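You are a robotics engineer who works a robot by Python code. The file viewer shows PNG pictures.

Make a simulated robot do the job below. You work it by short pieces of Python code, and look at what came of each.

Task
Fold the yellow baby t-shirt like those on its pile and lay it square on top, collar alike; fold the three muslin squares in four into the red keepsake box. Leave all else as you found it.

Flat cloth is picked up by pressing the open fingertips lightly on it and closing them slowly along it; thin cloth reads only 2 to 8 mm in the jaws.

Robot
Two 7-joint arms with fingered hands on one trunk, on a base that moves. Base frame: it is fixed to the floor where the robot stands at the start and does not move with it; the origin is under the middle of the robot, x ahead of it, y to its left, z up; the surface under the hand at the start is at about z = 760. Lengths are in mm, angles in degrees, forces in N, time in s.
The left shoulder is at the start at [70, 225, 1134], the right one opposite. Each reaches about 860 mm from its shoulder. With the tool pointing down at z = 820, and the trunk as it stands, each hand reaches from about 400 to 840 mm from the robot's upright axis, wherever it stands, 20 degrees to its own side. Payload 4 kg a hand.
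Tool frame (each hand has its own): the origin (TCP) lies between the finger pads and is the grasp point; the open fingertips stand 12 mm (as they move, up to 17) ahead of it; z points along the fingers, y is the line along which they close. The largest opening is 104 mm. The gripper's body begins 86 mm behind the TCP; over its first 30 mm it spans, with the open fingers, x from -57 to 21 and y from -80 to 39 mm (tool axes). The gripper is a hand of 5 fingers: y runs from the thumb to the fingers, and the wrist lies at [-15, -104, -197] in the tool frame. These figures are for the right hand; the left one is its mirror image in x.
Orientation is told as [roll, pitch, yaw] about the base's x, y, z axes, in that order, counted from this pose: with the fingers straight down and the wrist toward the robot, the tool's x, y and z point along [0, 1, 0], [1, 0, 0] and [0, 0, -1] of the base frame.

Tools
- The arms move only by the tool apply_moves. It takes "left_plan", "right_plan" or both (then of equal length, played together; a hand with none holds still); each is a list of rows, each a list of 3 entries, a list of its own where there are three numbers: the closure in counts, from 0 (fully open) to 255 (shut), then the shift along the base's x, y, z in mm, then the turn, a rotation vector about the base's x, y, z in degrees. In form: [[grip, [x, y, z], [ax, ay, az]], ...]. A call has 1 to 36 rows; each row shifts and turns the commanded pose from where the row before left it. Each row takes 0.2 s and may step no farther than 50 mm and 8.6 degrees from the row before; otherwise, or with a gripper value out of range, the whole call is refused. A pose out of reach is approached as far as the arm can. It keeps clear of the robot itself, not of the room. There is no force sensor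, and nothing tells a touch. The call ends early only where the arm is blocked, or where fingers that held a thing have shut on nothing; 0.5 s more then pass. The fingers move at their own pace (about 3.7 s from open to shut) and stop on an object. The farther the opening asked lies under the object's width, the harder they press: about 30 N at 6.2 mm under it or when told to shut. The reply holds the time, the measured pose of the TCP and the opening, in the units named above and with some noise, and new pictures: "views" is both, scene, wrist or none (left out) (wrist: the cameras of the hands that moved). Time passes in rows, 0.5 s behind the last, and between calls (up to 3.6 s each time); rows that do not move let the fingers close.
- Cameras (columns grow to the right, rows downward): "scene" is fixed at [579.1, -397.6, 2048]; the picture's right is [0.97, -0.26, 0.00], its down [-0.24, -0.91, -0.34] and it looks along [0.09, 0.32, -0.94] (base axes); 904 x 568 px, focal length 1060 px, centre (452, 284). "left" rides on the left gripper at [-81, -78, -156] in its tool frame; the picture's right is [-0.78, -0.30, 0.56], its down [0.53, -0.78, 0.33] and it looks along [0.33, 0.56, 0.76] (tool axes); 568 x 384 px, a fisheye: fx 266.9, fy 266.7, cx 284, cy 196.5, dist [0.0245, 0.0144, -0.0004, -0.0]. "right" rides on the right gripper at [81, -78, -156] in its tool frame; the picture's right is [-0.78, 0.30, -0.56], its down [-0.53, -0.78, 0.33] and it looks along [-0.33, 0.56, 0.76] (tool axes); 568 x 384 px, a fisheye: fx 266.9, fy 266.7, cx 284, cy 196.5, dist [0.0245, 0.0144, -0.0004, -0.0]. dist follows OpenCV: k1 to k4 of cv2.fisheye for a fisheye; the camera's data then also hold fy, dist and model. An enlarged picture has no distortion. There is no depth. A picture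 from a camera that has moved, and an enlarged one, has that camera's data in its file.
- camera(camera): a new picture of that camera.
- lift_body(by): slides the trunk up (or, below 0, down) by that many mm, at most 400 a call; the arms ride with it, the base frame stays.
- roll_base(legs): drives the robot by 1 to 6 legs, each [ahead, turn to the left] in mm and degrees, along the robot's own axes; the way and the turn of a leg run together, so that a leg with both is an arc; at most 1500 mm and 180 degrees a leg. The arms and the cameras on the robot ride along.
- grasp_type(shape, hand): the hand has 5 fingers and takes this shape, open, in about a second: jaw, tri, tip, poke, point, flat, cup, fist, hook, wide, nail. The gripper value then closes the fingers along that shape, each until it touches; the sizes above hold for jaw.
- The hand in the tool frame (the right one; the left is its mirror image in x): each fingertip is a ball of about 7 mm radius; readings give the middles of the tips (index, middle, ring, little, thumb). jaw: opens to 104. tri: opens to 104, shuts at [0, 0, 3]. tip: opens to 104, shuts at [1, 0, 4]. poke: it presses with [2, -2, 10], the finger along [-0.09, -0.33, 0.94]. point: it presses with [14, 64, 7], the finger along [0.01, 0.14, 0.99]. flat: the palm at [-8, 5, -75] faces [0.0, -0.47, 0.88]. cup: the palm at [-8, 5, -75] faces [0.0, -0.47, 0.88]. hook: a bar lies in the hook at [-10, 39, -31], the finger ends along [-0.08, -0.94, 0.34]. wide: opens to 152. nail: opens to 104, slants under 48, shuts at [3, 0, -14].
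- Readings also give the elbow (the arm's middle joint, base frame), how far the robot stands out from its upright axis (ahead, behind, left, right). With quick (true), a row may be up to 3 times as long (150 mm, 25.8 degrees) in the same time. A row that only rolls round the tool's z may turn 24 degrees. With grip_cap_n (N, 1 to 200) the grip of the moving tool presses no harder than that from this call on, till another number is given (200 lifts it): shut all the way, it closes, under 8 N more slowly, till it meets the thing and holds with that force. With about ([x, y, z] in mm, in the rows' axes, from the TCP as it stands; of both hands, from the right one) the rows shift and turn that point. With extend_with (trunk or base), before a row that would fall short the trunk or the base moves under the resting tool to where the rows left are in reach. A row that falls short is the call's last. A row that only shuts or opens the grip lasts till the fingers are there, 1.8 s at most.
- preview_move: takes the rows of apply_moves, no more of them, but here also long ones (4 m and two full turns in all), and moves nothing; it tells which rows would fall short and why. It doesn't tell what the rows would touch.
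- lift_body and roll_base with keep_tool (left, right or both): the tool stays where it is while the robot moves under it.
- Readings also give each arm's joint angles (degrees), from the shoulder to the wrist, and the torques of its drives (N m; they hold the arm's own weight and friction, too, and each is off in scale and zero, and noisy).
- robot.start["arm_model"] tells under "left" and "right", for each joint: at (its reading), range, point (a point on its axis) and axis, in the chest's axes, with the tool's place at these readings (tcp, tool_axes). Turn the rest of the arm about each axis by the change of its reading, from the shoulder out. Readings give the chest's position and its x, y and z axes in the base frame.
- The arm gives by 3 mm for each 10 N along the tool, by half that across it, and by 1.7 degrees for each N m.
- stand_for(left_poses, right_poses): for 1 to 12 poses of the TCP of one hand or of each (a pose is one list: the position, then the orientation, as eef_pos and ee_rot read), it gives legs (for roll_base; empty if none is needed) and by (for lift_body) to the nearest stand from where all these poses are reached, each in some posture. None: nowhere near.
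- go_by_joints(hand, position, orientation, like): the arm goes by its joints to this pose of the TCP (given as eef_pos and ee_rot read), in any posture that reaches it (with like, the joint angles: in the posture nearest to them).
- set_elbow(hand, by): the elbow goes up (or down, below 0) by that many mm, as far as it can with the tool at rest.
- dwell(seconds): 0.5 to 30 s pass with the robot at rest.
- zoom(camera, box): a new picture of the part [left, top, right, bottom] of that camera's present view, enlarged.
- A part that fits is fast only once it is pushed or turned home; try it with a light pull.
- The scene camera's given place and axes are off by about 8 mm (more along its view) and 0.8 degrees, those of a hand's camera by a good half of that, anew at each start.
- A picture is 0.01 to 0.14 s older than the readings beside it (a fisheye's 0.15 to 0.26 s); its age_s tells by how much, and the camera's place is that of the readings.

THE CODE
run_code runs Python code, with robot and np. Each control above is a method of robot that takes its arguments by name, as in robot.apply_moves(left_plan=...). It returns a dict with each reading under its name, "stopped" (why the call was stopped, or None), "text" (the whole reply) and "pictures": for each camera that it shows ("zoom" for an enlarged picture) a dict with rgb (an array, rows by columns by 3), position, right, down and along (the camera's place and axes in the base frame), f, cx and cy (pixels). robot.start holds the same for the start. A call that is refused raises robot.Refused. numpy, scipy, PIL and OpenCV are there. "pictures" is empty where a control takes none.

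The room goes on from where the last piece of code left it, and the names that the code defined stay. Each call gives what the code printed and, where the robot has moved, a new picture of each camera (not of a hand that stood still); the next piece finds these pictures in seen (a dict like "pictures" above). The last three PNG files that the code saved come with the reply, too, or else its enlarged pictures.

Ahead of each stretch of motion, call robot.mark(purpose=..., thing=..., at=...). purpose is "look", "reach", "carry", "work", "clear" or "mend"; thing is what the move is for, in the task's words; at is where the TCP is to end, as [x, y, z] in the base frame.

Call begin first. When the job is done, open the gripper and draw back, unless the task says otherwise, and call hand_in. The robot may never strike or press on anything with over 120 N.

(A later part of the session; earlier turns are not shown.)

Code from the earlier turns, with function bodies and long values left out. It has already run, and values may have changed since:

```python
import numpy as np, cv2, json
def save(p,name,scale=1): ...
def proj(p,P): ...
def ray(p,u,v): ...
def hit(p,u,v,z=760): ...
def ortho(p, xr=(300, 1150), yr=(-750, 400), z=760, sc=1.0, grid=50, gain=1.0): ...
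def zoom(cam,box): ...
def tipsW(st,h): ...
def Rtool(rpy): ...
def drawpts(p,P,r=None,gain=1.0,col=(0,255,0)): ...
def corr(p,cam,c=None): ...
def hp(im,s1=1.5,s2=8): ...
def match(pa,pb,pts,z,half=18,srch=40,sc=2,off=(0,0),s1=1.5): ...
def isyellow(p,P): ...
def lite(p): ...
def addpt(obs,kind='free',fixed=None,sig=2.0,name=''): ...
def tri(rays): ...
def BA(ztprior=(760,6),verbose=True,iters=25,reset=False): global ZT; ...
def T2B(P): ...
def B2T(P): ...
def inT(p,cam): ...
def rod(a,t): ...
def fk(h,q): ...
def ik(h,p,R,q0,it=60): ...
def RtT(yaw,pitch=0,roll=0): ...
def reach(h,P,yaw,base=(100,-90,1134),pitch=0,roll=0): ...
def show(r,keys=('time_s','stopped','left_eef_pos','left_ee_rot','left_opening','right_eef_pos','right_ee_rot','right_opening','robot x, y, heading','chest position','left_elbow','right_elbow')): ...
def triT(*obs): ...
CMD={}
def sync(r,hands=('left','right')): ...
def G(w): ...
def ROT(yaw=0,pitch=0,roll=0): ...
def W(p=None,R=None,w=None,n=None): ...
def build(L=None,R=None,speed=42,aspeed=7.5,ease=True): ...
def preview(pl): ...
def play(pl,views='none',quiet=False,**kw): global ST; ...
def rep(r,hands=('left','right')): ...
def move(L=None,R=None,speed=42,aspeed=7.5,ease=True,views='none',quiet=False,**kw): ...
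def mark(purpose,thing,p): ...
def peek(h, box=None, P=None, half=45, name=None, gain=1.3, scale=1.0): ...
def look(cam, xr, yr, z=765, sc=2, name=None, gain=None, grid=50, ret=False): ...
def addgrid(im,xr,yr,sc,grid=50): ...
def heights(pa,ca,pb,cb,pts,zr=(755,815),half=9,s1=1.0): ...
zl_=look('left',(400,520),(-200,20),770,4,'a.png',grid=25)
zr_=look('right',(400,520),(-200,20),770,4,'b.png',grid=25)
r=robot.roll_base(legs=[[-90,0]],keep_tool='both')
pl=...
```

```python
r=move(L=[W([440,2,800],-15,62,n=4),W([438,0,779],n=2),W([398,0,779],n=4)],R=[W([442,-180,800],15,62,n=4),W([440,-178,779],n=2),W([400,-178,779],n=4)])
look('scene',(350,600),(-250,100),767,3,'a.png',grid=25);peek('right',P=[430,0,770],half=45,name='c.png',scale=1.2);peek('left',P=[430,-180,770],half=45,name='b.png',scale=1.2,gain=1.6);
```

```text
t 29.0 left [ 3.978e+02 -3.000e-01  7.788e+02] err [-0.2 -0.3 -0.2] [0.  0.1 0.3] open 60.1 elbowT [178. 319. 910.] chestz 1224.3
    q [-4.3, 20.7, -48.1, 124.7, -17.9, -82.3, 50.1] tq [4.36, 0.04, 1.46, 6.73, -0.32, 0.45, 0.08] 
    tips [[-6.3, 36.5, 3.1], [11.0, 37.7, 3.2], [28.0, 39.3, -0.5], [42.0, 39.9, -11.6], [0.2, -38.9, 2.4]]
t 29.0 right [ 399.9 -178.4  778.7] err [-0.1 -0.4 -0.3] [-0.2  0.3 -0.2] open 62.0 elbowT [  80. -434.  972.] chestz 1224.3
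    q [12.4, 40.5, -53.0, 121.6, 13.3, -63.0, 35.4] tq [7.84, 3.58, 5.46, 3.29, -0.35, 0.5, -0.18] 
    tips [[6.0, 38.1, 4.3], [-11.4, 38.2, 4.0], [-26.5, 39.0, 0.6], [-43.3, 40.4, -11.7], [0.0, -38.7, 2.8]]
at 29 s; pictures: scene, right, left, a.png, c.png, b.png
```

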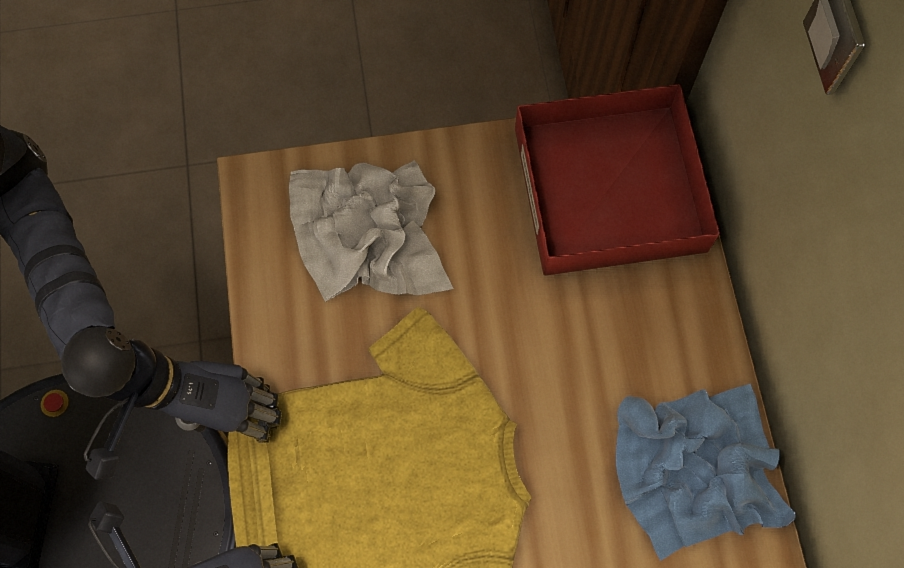

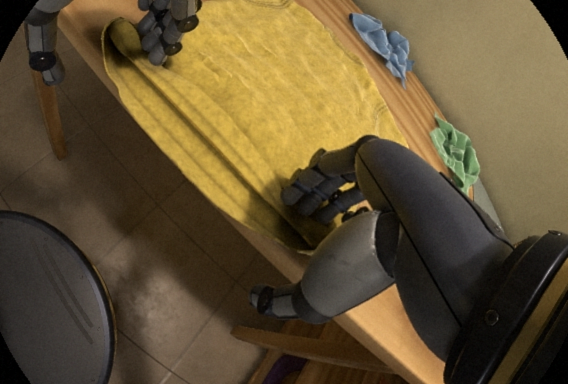

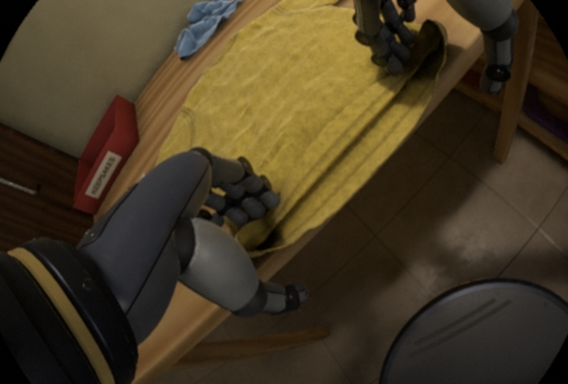

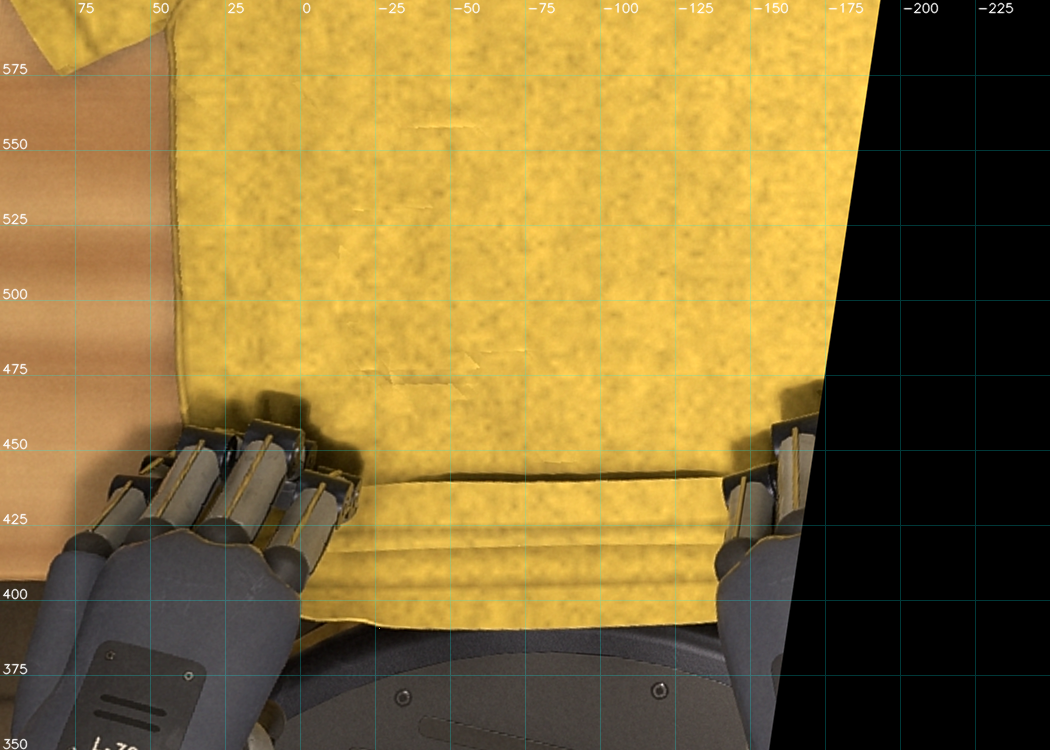

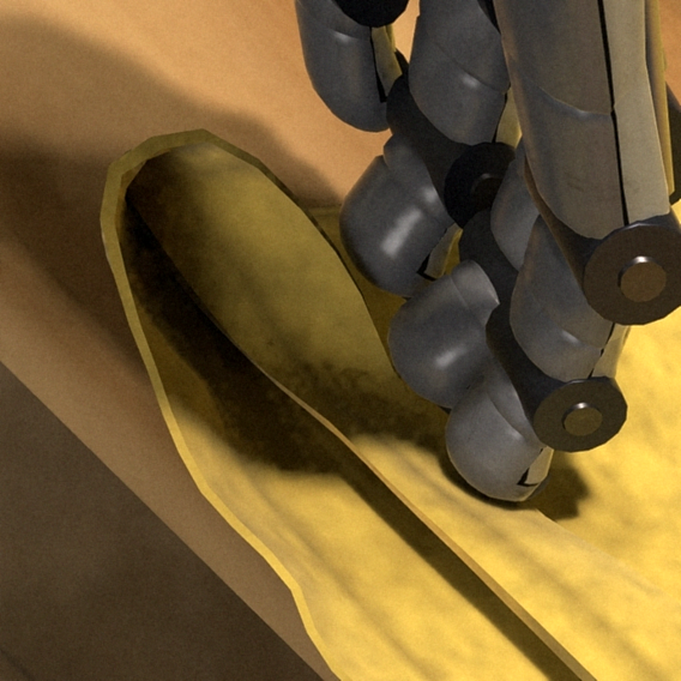

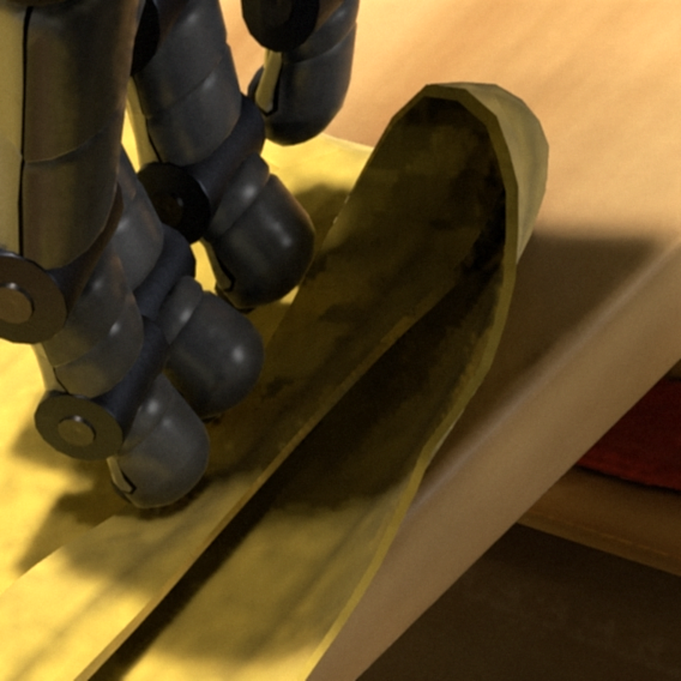

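```python
r=move(L=[W([348,0,777.5],n=6)],R=[W([350,-178,777.5],n=6)],ease=False)
look('scene',(350,600),(-250,100),767,3,'a.png',grid=25);peek('right',P=[410,0,770],half=45,name='c.png',scale=1.2);peek('left',P=[410,-180,770],half=45,name='b.png',scale=1.2,gain=1.6);
```

```text
t 31.0 left [ 3.479e+02 -1.000e-01  7.780e+02] err [-0.1 -0.1  0.5] [ 0.   0.  -0.2] open 60.2 elbowT [149. 328. 914.] chestz 1224.2
    q [-9.8, 21.4, -53.2, 128.2, -25.2, -83.0, 53.2] tq [2.65, -0.89, 0.73, 6.52, -0.35, 0.43, 0.05] 
    tips [[-6.3, 36.5, 3.1], [11.0, 37.7, 3.2], [28.0, 39.3, -0.5], [42.0, 39.9, -11.6], [0.2, -38.9, 2.4]]
t 31.0 right [ 349.4 -178.   777.7] err [-0.6 -0.   0.2] [-0.1  0.2  0.3] open 62.0 elbowT [  41. -445.  982.] chestz 1224.2
    q [4.9, 45.1, -53.1, 128.4, 7.5, -61.9, 38.5] tq [6.07, 4.52, 4.81, 3.55, -0.3, 0.55, -0.17] 
    tips [[6.0, 38.1, 4.3], [-11.4, 38.2, 4.0], [-26.5, 39.0, 0.6], [-43.3, 40.4, -11.7], [0.0, -38.7, 2.8]]
at 31 s; pictures: scene, right, left, a.png, c.png, b.png
```

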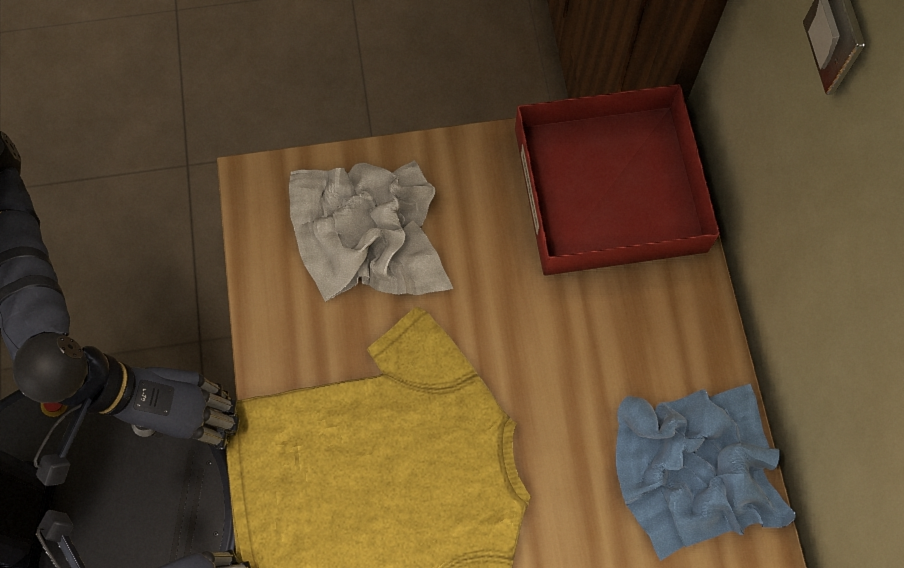

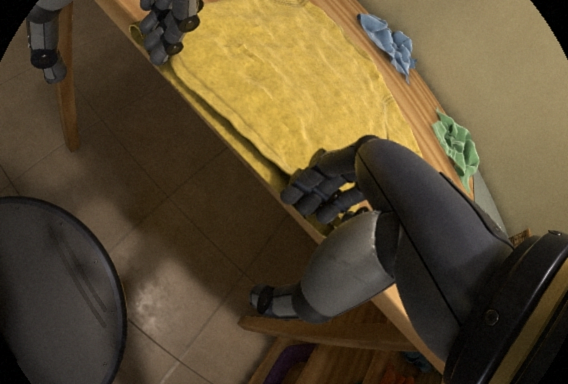

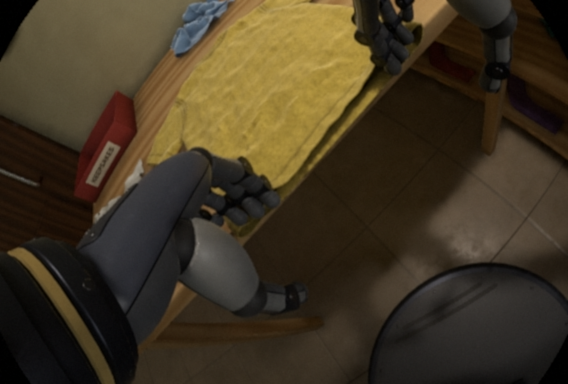

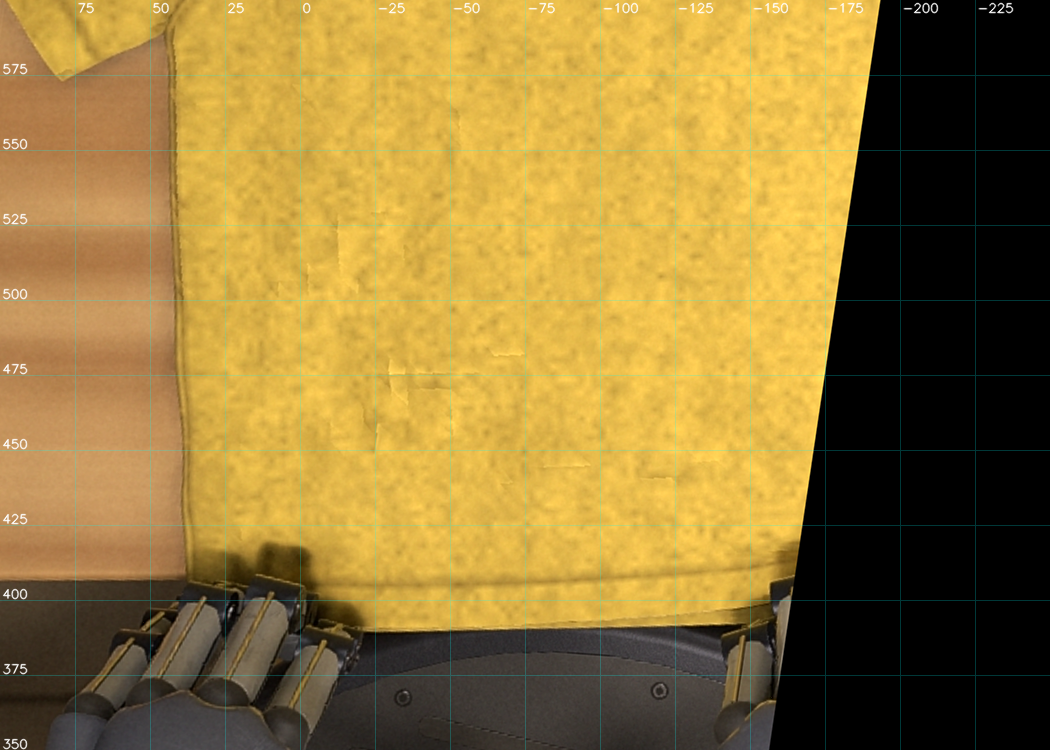

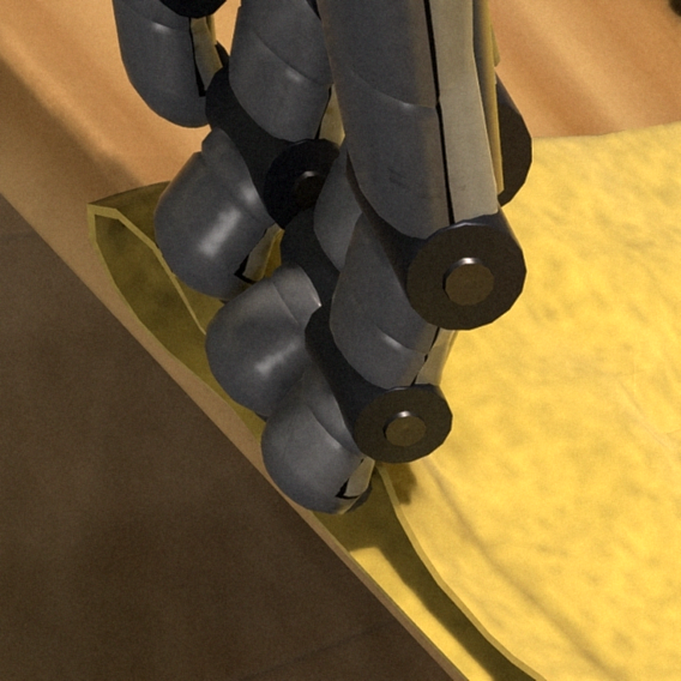

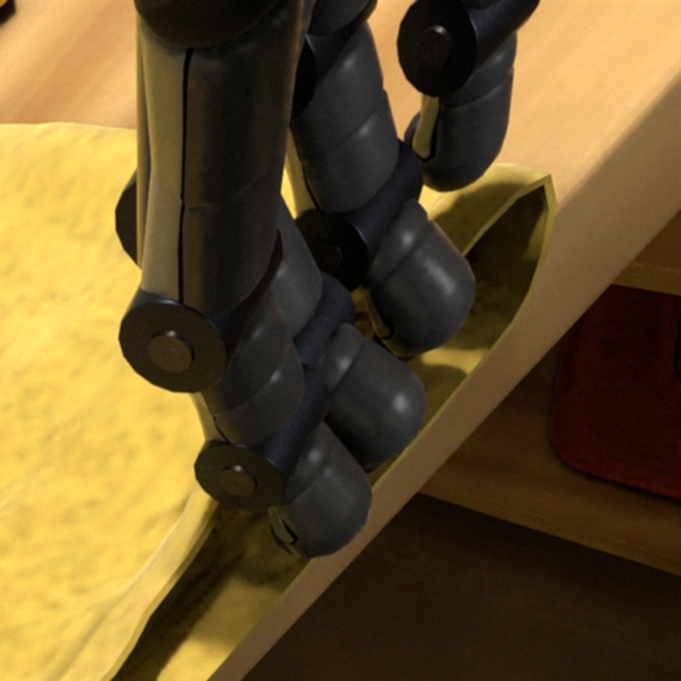

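```python
np.set_printoptions(suppress=True)
look('scene',(370,780),(-200,170),767,2.5,'a.png',grid=25)
pl=build(L=[W([365,8,830],-10,26),W([432,31,865],0,26)],R=[W([385,-170,835],20,30),W([637,93,865],60,30)])
preview(pl)
```

```text
every row is in reach
left fingertips at the last pose, as now bent (base frame): [[469.0, -29.0, 862.0], [472.0, -13.0, 862.0], [475.0, 4.0, 865.0], [477.0, 18.0, 877.0], [394.0, -15.0, 862.0]]
right fingertips at the last pose, as now bent (base frame): [[661.0, 53.0, 861.0], [675.0, 43.0, 861.0], [688.0, 34.0, 865.0], [702.0, 25.0, 877.0], [620.0, -13.0, 862.0]]
at 31 s; pictures: scene, a.png
```

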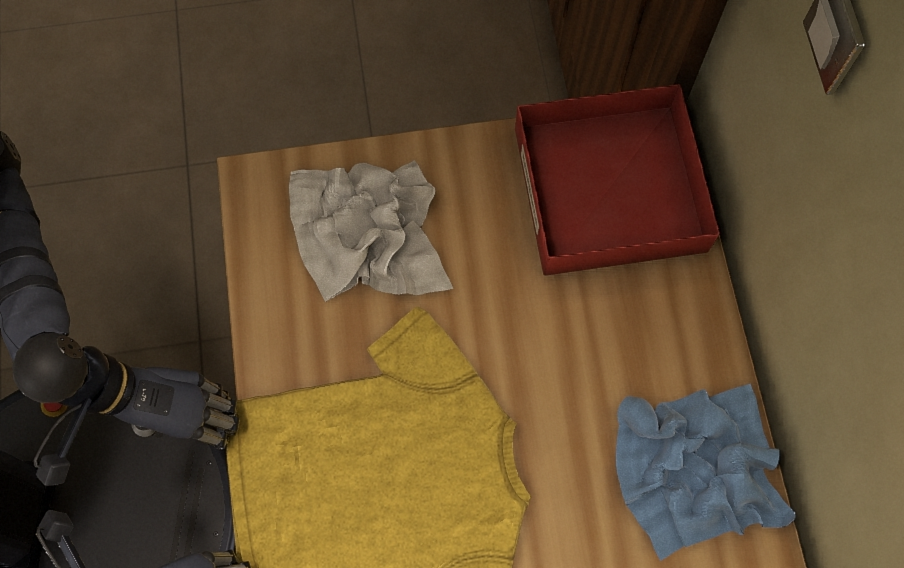

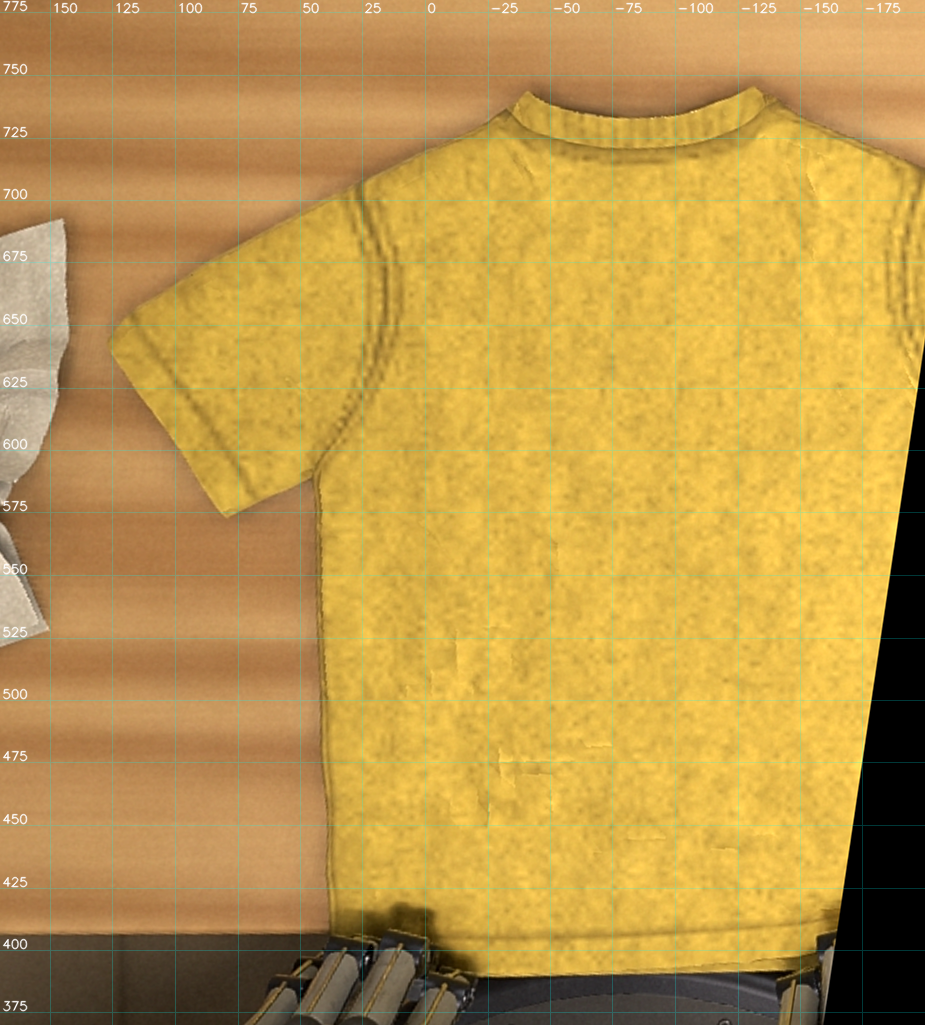

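```python
mark('reach','yellow baby t-shirt (left side)',[432,31,773])
r=move(L=[W([365,8,830],-10,26),W([432,31,865],0,26)],R=[W([385,-170,835],20,30),W([636,96,865],60,30)],quiet=True)
r=robot.lift_body(by=-70); ST=r
for h in CMD: CMD[h]['p']=CMD[h]['p']+[0,0,-70]
rep(r)
r=move(L=[W([432,31,779],n=2),W([432,31,772.8],n=2)],R=[W([636,96,779],n=2),W([636,96,772.8],n=2)])
zb=peek('right',P=CMD['right']['p'],half=70,name='b.png',scale=1.2); zc=peek('left',P=CMD['left']['p'],half=70,name='c.png',gain=1.6,scale=1.2)
```

```text
t 35.7 left [431.6  30.8 795.6] err [-0.4 -0.2  0.6] [ 0.   0.1 -0.1] open 24.6 elbowT [201. 279. 832.] chestz 1154.1
    q [1.0, 14.4, -40.1, 134.4, -18.8, -103.3, 48.2] tq [4.9, -0.31, 1.15, 5.63, -0.38, 0.62, 0.17] 
    tips [[-6.4, 19.8, 4.1], [11.2, 19.9, 4.8], [27.9, 20.7, 0.2], [42.3, 22.8, -12.6], [0.7, -20.9, 2.8]]
t 35.7 right [636.5  96.2 796. ] err [0.5 0.2 1. ] [-0.2 -0.2 -0. ] open 29.6 elbowT [ 359. -200. 1014.] chestz 1154.1
    q [62.8, -12.6, -72.0, 47.4, 67.1, -53.3, -21.5] tq [18.18, -4.57, 6.17, 2.02, 0.42, 0.72, -0.19] 
    tips [[6.3, 22.4, 4.1], [-11.2, 23.5, 4.4], [-26.2, 22.8, -0.3], [-43.5, 24.6, -12.5], [-0.6, -23.3, 4.1]]
t 36.8 left [432.6  30.7 773.6] err [ 0.6 -0.3  0.8] [ 0.   0.1 -0.1] open 24.6 elbowT [192. 288. 833.] chestz 1154.5
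    q [-1.0, 15.6, -40.2, 131.6, -19.2, -98.6, 50.1] tq [4.18, -0.05, 1.19, 5.67, -0.28, 0.47, 0.14] 
    tips [[-6.4, 19.8, 4.1], [11.2, 19.9, 4.8], [27.9, 20.7, 0.2], [42.3, 22.8, -12.6], [0.7, -20.9, 2.8]]
t 36.8 right [636.4  96.6 773.7] err [0.4 0.6 0.9] [-0.2 -0.1 -0. ] open 29.6 elbowT [ 361. -196. 1020.] chestz 1154.5
    q [64.2, -13.1, -79.5, 43.9, 74.3, -47.9, -22.8] tq [17.57, -3.96, 5.75, 1.46, 0.29, 0.54, -0.15] 
    tips [[6.3, 22.4, 4.1], [-11.2, 23.5, 4.4], [-26.2, 22.8, -0.3], [-43.5, 24.6, -12.5], [-0.6, -23.3, 4.1]]
at 37 s; pictures: scene, right, left, b.png, c.png
```

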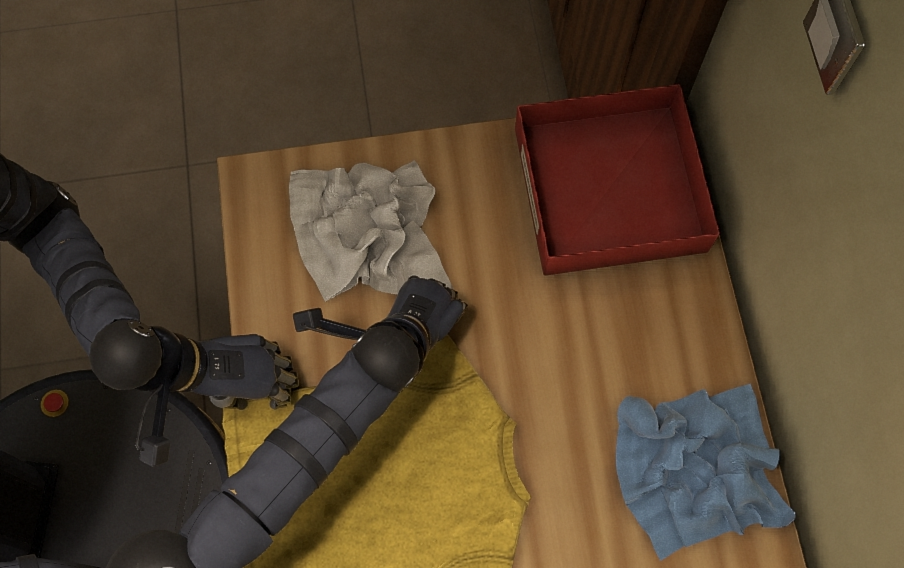

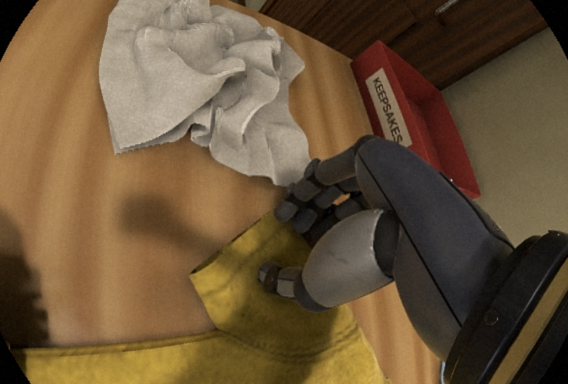

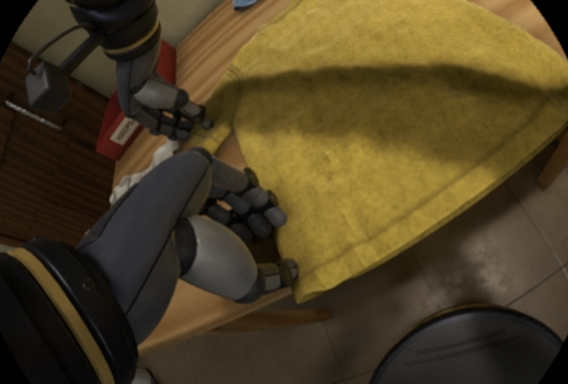

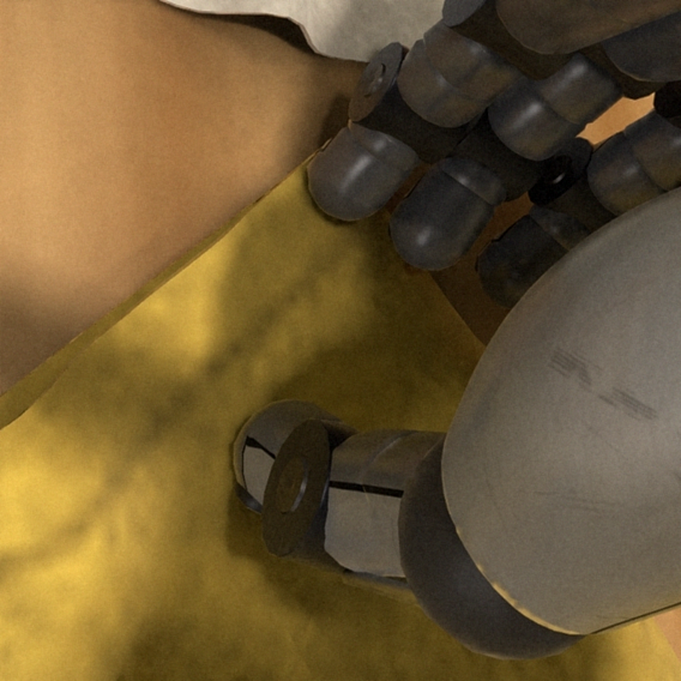

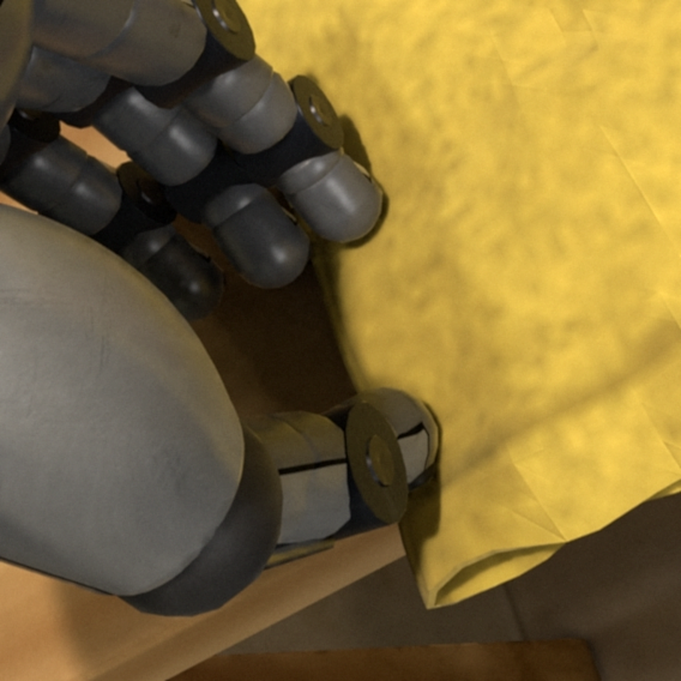

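```python
def pinch(hs,n=5,dz=-0.5,extra=2):
    # hs: {hand: fraction}; +1 keeps the fingers still, -1 keeps the thumb still, 0 symmetric
    kw={}
    for h,f in hs.items():
        tp=np.array(ST[h+'_fingertips']); yv=CMD[h]['R'].apply([1,0,0]); yv[2]=0
        d=(tp[0,1]-4.0)*f if f>0 else (-tp[4,1]-7.5)*f
        p=CMD[h]['p']+yv*d+[0,0,dz]
        kw['L' if h=='left' else 'R']=[W(p,w=0,n=n)]
    return move(ease=False,**kw)
r=pinch({'left':1,'right':-1})
zb=peek('right',P=CMD['right']['p'],half=70,name='b.png',scale=1.2); zc=peek('left',P=CMD['left']['p'],half=70,name='c.png',gain=1.6,scale=1.2)
peek('left',P=CMD['right']['p'],half=35,name='a.png',gain=1.6,scale=1.2);
```

```text
t 38.2 left [448.2  30.7 774. ] err [ 0.4 -0.3  1.7] [-0.1  0.1 -0.1] open 0.0 elbowT [201. 285. 834.] chestz 1155.0
    q [0.8, 15.4, -38.6, 129.8, -17.2, -97.9, 49.4] tq [3.9, -0.01, 1.04, 4.4, -0.03, 0.24, 0.11] 
    tips [[-6.5, 5.6, 4.9], [10.7, 3.8, 5.1], [28.3, 1.9, 0.9], [43.2, 1.8, -11.5], [-0.5, -11.1, 4.5]]
t 38.2 right [628.5  82.7 774.2] err [0.4 0.4 1.9] [-0.2 -0.1 -0. ] open 0.0 elbowT [ 363. -221. 1024.] chestz 1155.0
    q [65.6, -8.8, -84.1, 50.1, 76.6, -46.3, -19.2] tq [17.59, -2.97, 5.38, 1.11, 0.27, 0.1, -0.13] 
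    tips [[7.9, 5.2, 4.4], [-11.0, 6.7, 3.7], [-27.0, 3.5, 1.6], [-43.2, 2.7, -11.5], [-0.8, -10.5, 4.2]]
at 39 s; pictures: scene, right, left, b.png, c.png, a.png
```

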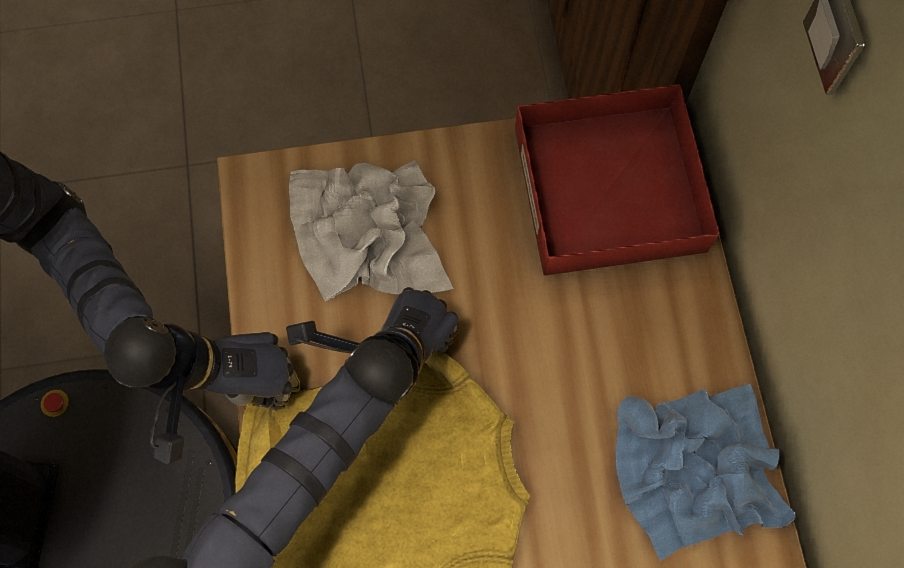

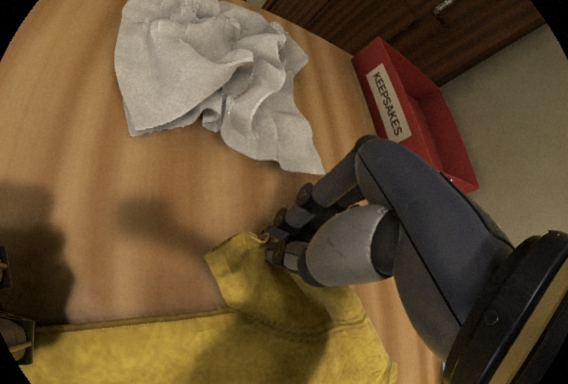

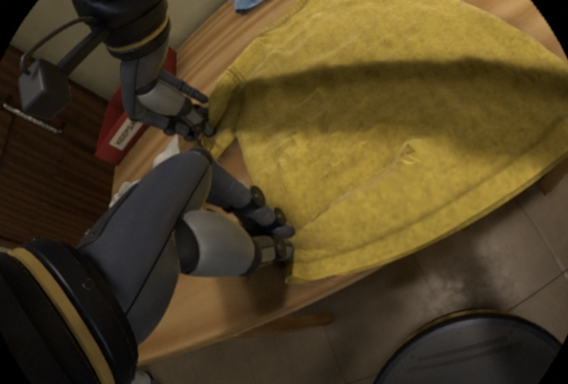

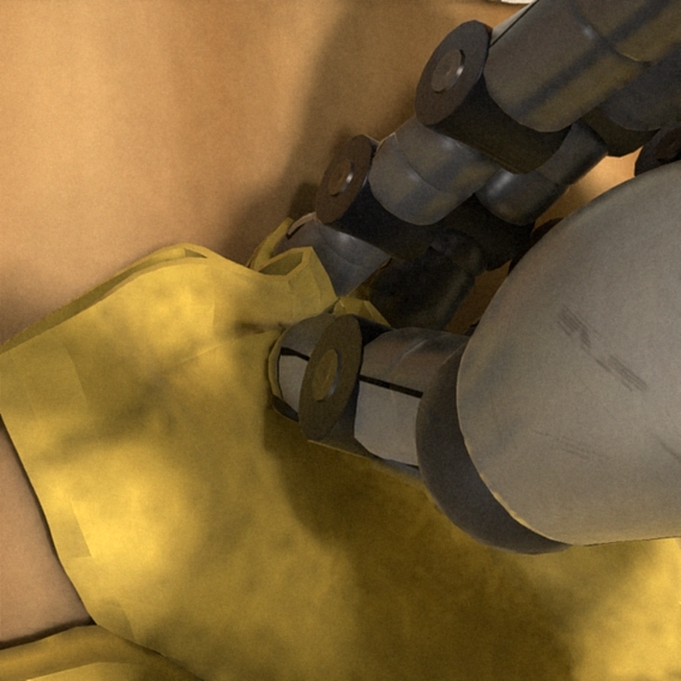

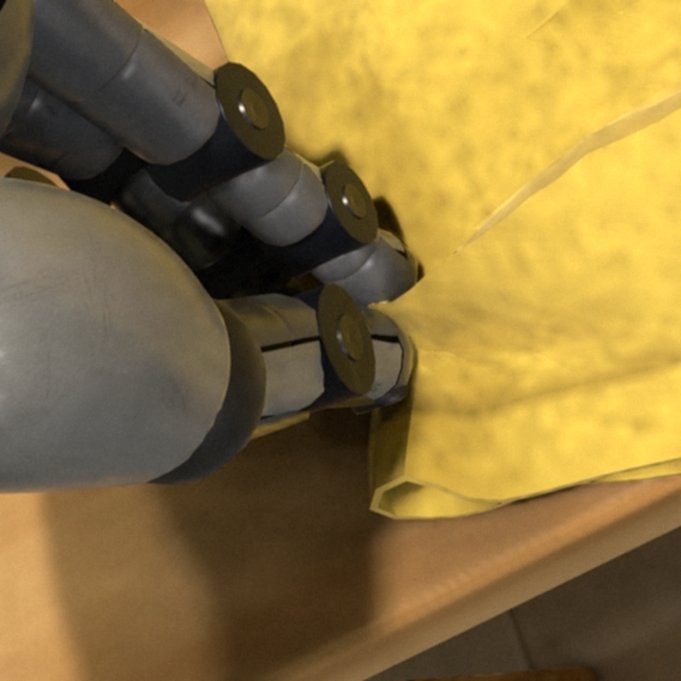

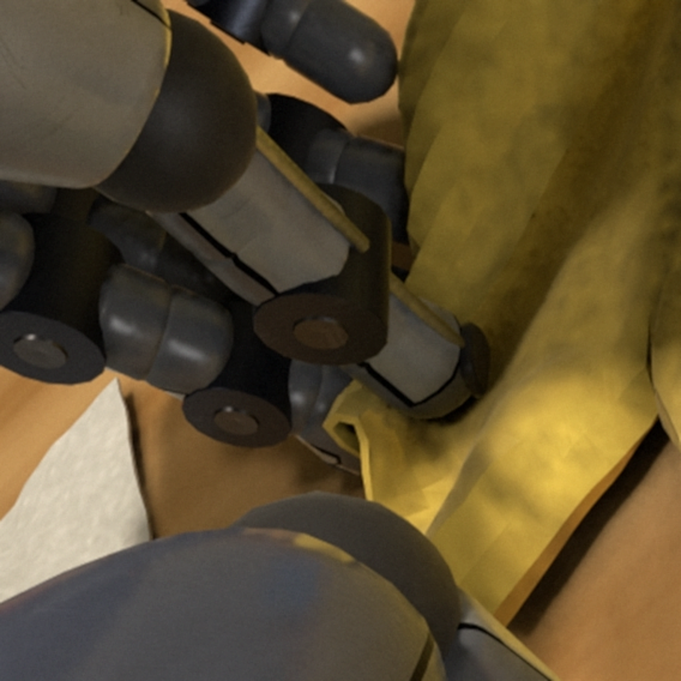

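```python
mark('work','yellow baby t-shirt (fold left side)',[448,-35,790])
def arc(phis,u,vf,rv,rz,z0,yaw,roll):
    return [W([u,vf+rv*np.cos(np.radians(f)),z0+rz*np.sin(np.radians(f))],ROT(roll=roll*f/180)*ROT(yaw),n=2) for f in phis]
ph=[25,50,75,100]
r=move(L=arc(ph,447,-15,46,36,774,0,35),R=arc(ph,628,-13,96,74,774,60,30))
look('scene',(370,780),(-200,170),767,2,'a.png',grid=25)
zb=peek('right',P=CMD['left']['p'],half=50,name='b.png',scale=1.2); zc=peek('left',P=CMD['right']['p'],half=60,name='c.png',gain=1.6,scale=1.2)
```

```text
t 41.1 left [447.1 -23.5 809.6] err [ 0.1 -0.5  0.1] [-0.1 -0.1  0.1] open 0.0 elbowT [227. 160. 834.] chestz 1153.9
    q [10.5, -4.3, -47.3, 115.9, -40.7, -115.2, 33.0] tq [6.74, -4.97, 0.26, 5.92, -0.39, 0.5, 0.21] 
    tips [[-7.0, 7.3, 4.8], [7.7, 3.3, 3.4], [28.3, 0.4, -0.5], [43.2, 1.8, -11.5], [-0.6, -4.4, 3.3]]
t 41.1 right [627.8 -29.5 846.8] err [-0.2  0.2 -0.1] [0.  0.2 0.2] open 0.0 elbowT [ 332. -353. 1019.] chestz 1153.9
    q [64.3, 14.6, -73.1, 68.8, 96.7, -47.2, -33.5] tq [20.32, -1.09, 7.83, 1.41, 0.59, 0.56, -0.1] 
    tips [[7.9, 5.2, 4.4], [-12.4, 2.1, 3.2], [-28.1, -0.3, 0.4], [-43.1, 1.8, -12.5], [-1.3, -5.4, 1.8]]
at 41 s; pictures: scene, right, left, a.png, b.png, c.png
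```

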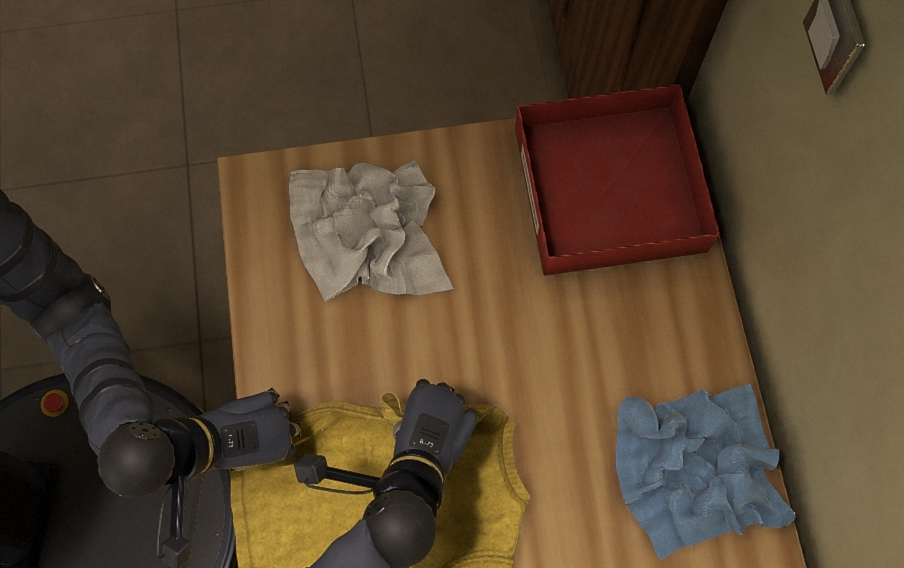

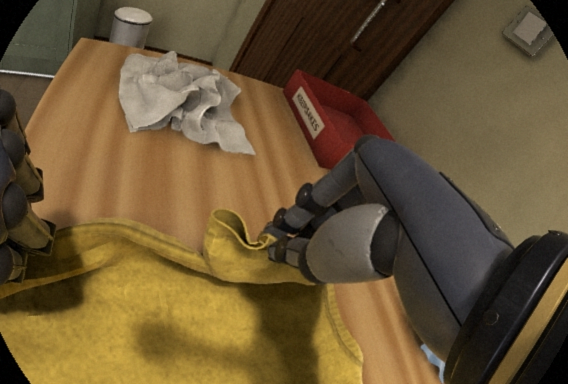

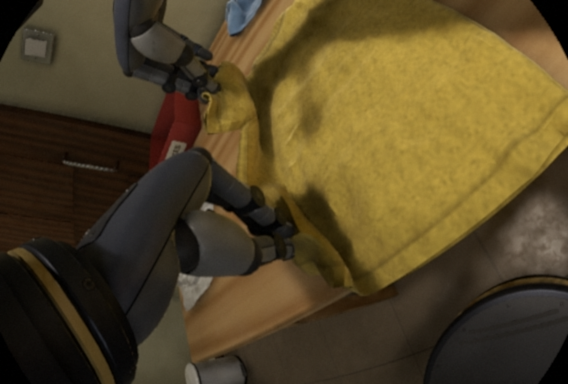

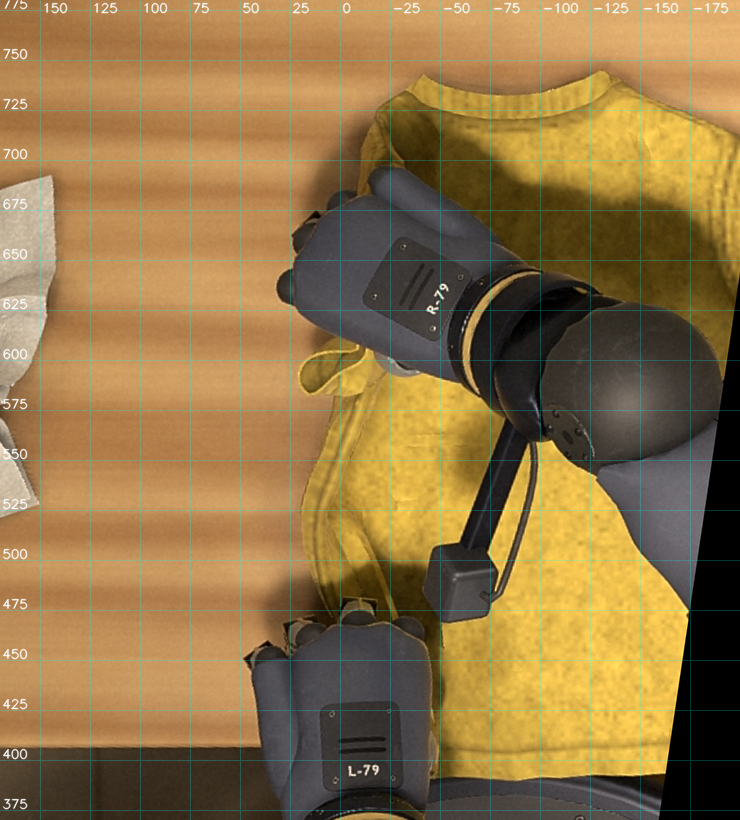

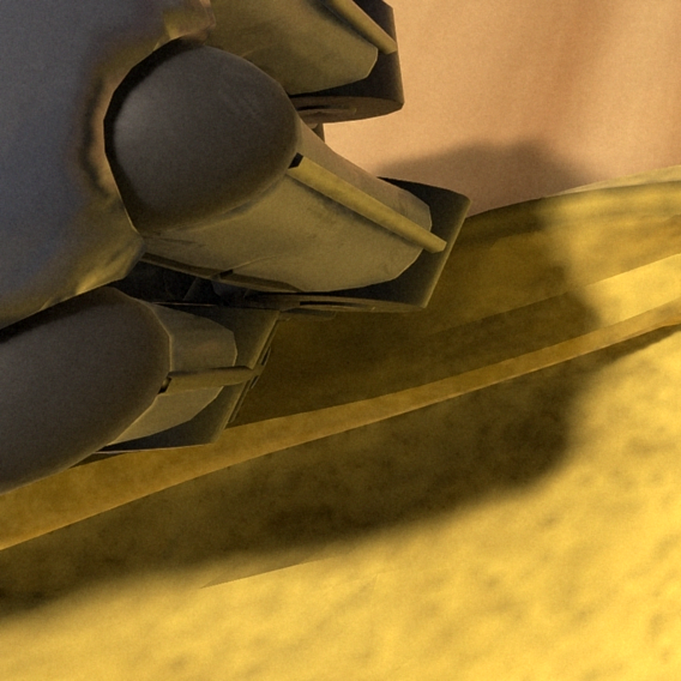

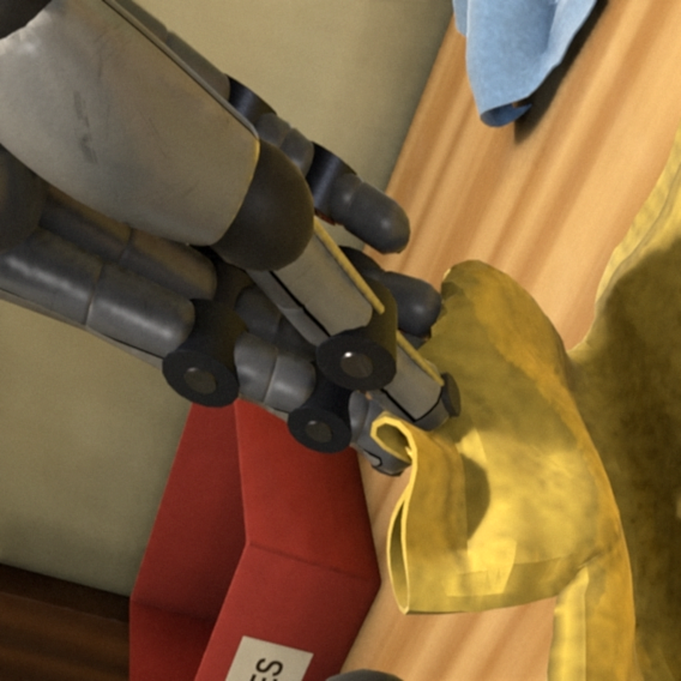

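```python
zc=peek('left',P=[430,-30,785],half=75,name='c.png',gain=1.8,scale=1.4)
look('left',(370,620),(-160,60),767,3.5,'a.png',grid=25,gain=1.7);
look('right',(420,760),(-160,60),767,2.5,'b.png',grid=25,gain=1.3);
```

```text
at 41 s; pictures: c.png, a.png, b.png
```

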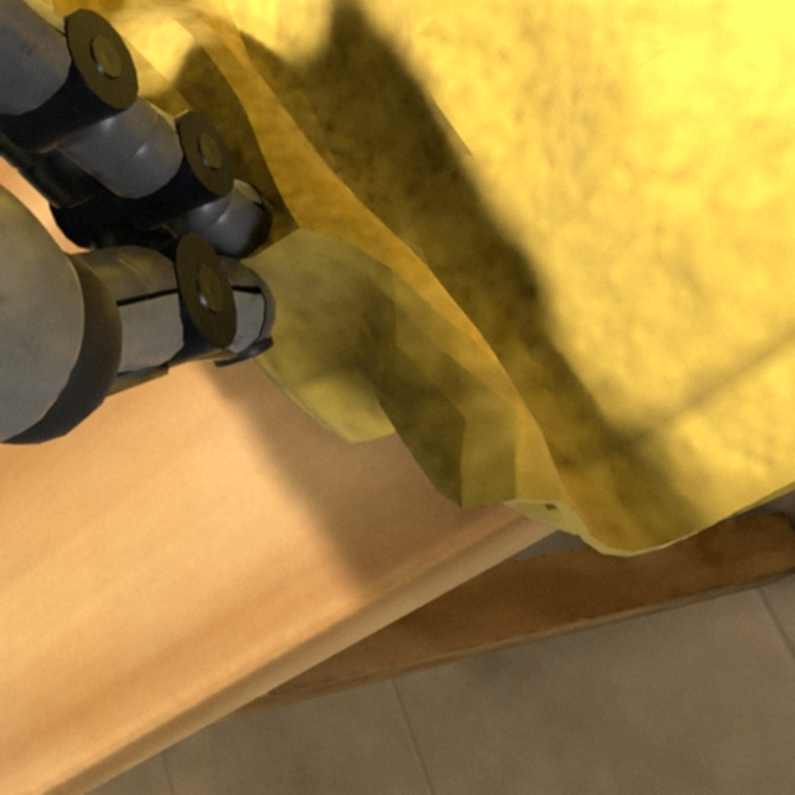

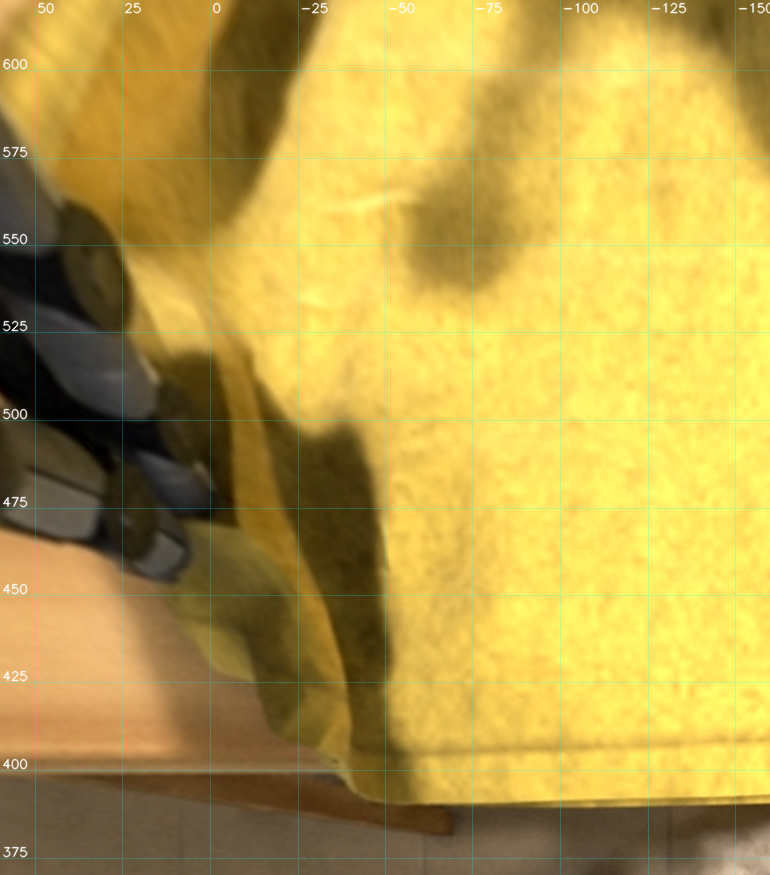

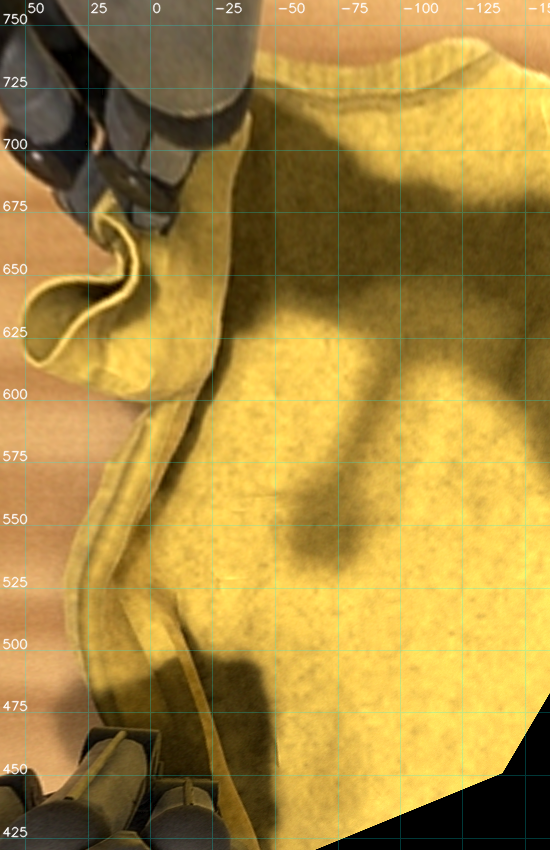

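```python
r=move(L=[W([441,-40,806],ROT(roll=18)*ROT(-3),n=2),W([434,-58,797],ROT(roll=15)*ROT(-6),n=2)],R=[W([631,-62,838],ROT(roll=21)*ROT(62),n=2),W([634,-92,815],ROT(roll=25)*ROT(65),n=2)])
look('scene',(370,780),(-200,170),767,2,'a.png',grid=25)
zc=peek('left',P=[470,-50,785],half=95,name='c.png',gain=1.7,scale=1.4)
zb=peek('right',P=[530,-50,775],half=150,name='b.png',gain=1.3,scale=1.4)
```

```text
t 42.4 left [434.7 -57.6 797.2] err [0.7 0.4 0.2] [-0.1 -0.   0.2] open 0.0 elbowT [245. 170. 838.] chestz 1154.8
    q [13.6, -1.8, -52.5, 114.7, -30.4, -113.6, 40.0] tq [7.15, -5.01, 1.19, 5.55, -0.34, 0.41, 0.13] 
    tips [[-7.0, 7.3, 4.8], [7.7, 3.3, 3.4], [28.3, 0.4, -0.5], [43.2, 1.8, -11.5], [-0.6, -4.4, 3.3]]
t 42.4 right [633.9 -92.1 815. ] err [-0.1 -0.1 -0. ] [-0.2  0.3 -0.1] open 0.0 elbowT [ 310. -360.  987.] chestz 1154.8
    q [57.0, 16.5, -62.5, 56.9, 111.3, -55.6, -61.3] tq [20.33, -0.28, 6.9, 1.94, 1.1, 0.31, -0.1] 
    tips [[7.3, 4.6, 4.7], [-12.7, 2.3, 3.1], [-28.1, -0.3, 0.4], [-43.1, 1.8, -12.5], [-1.3, -5.4, 1.8]]
at 42 s; pictures: scene, right, left, a.png, c.png, b.png
```

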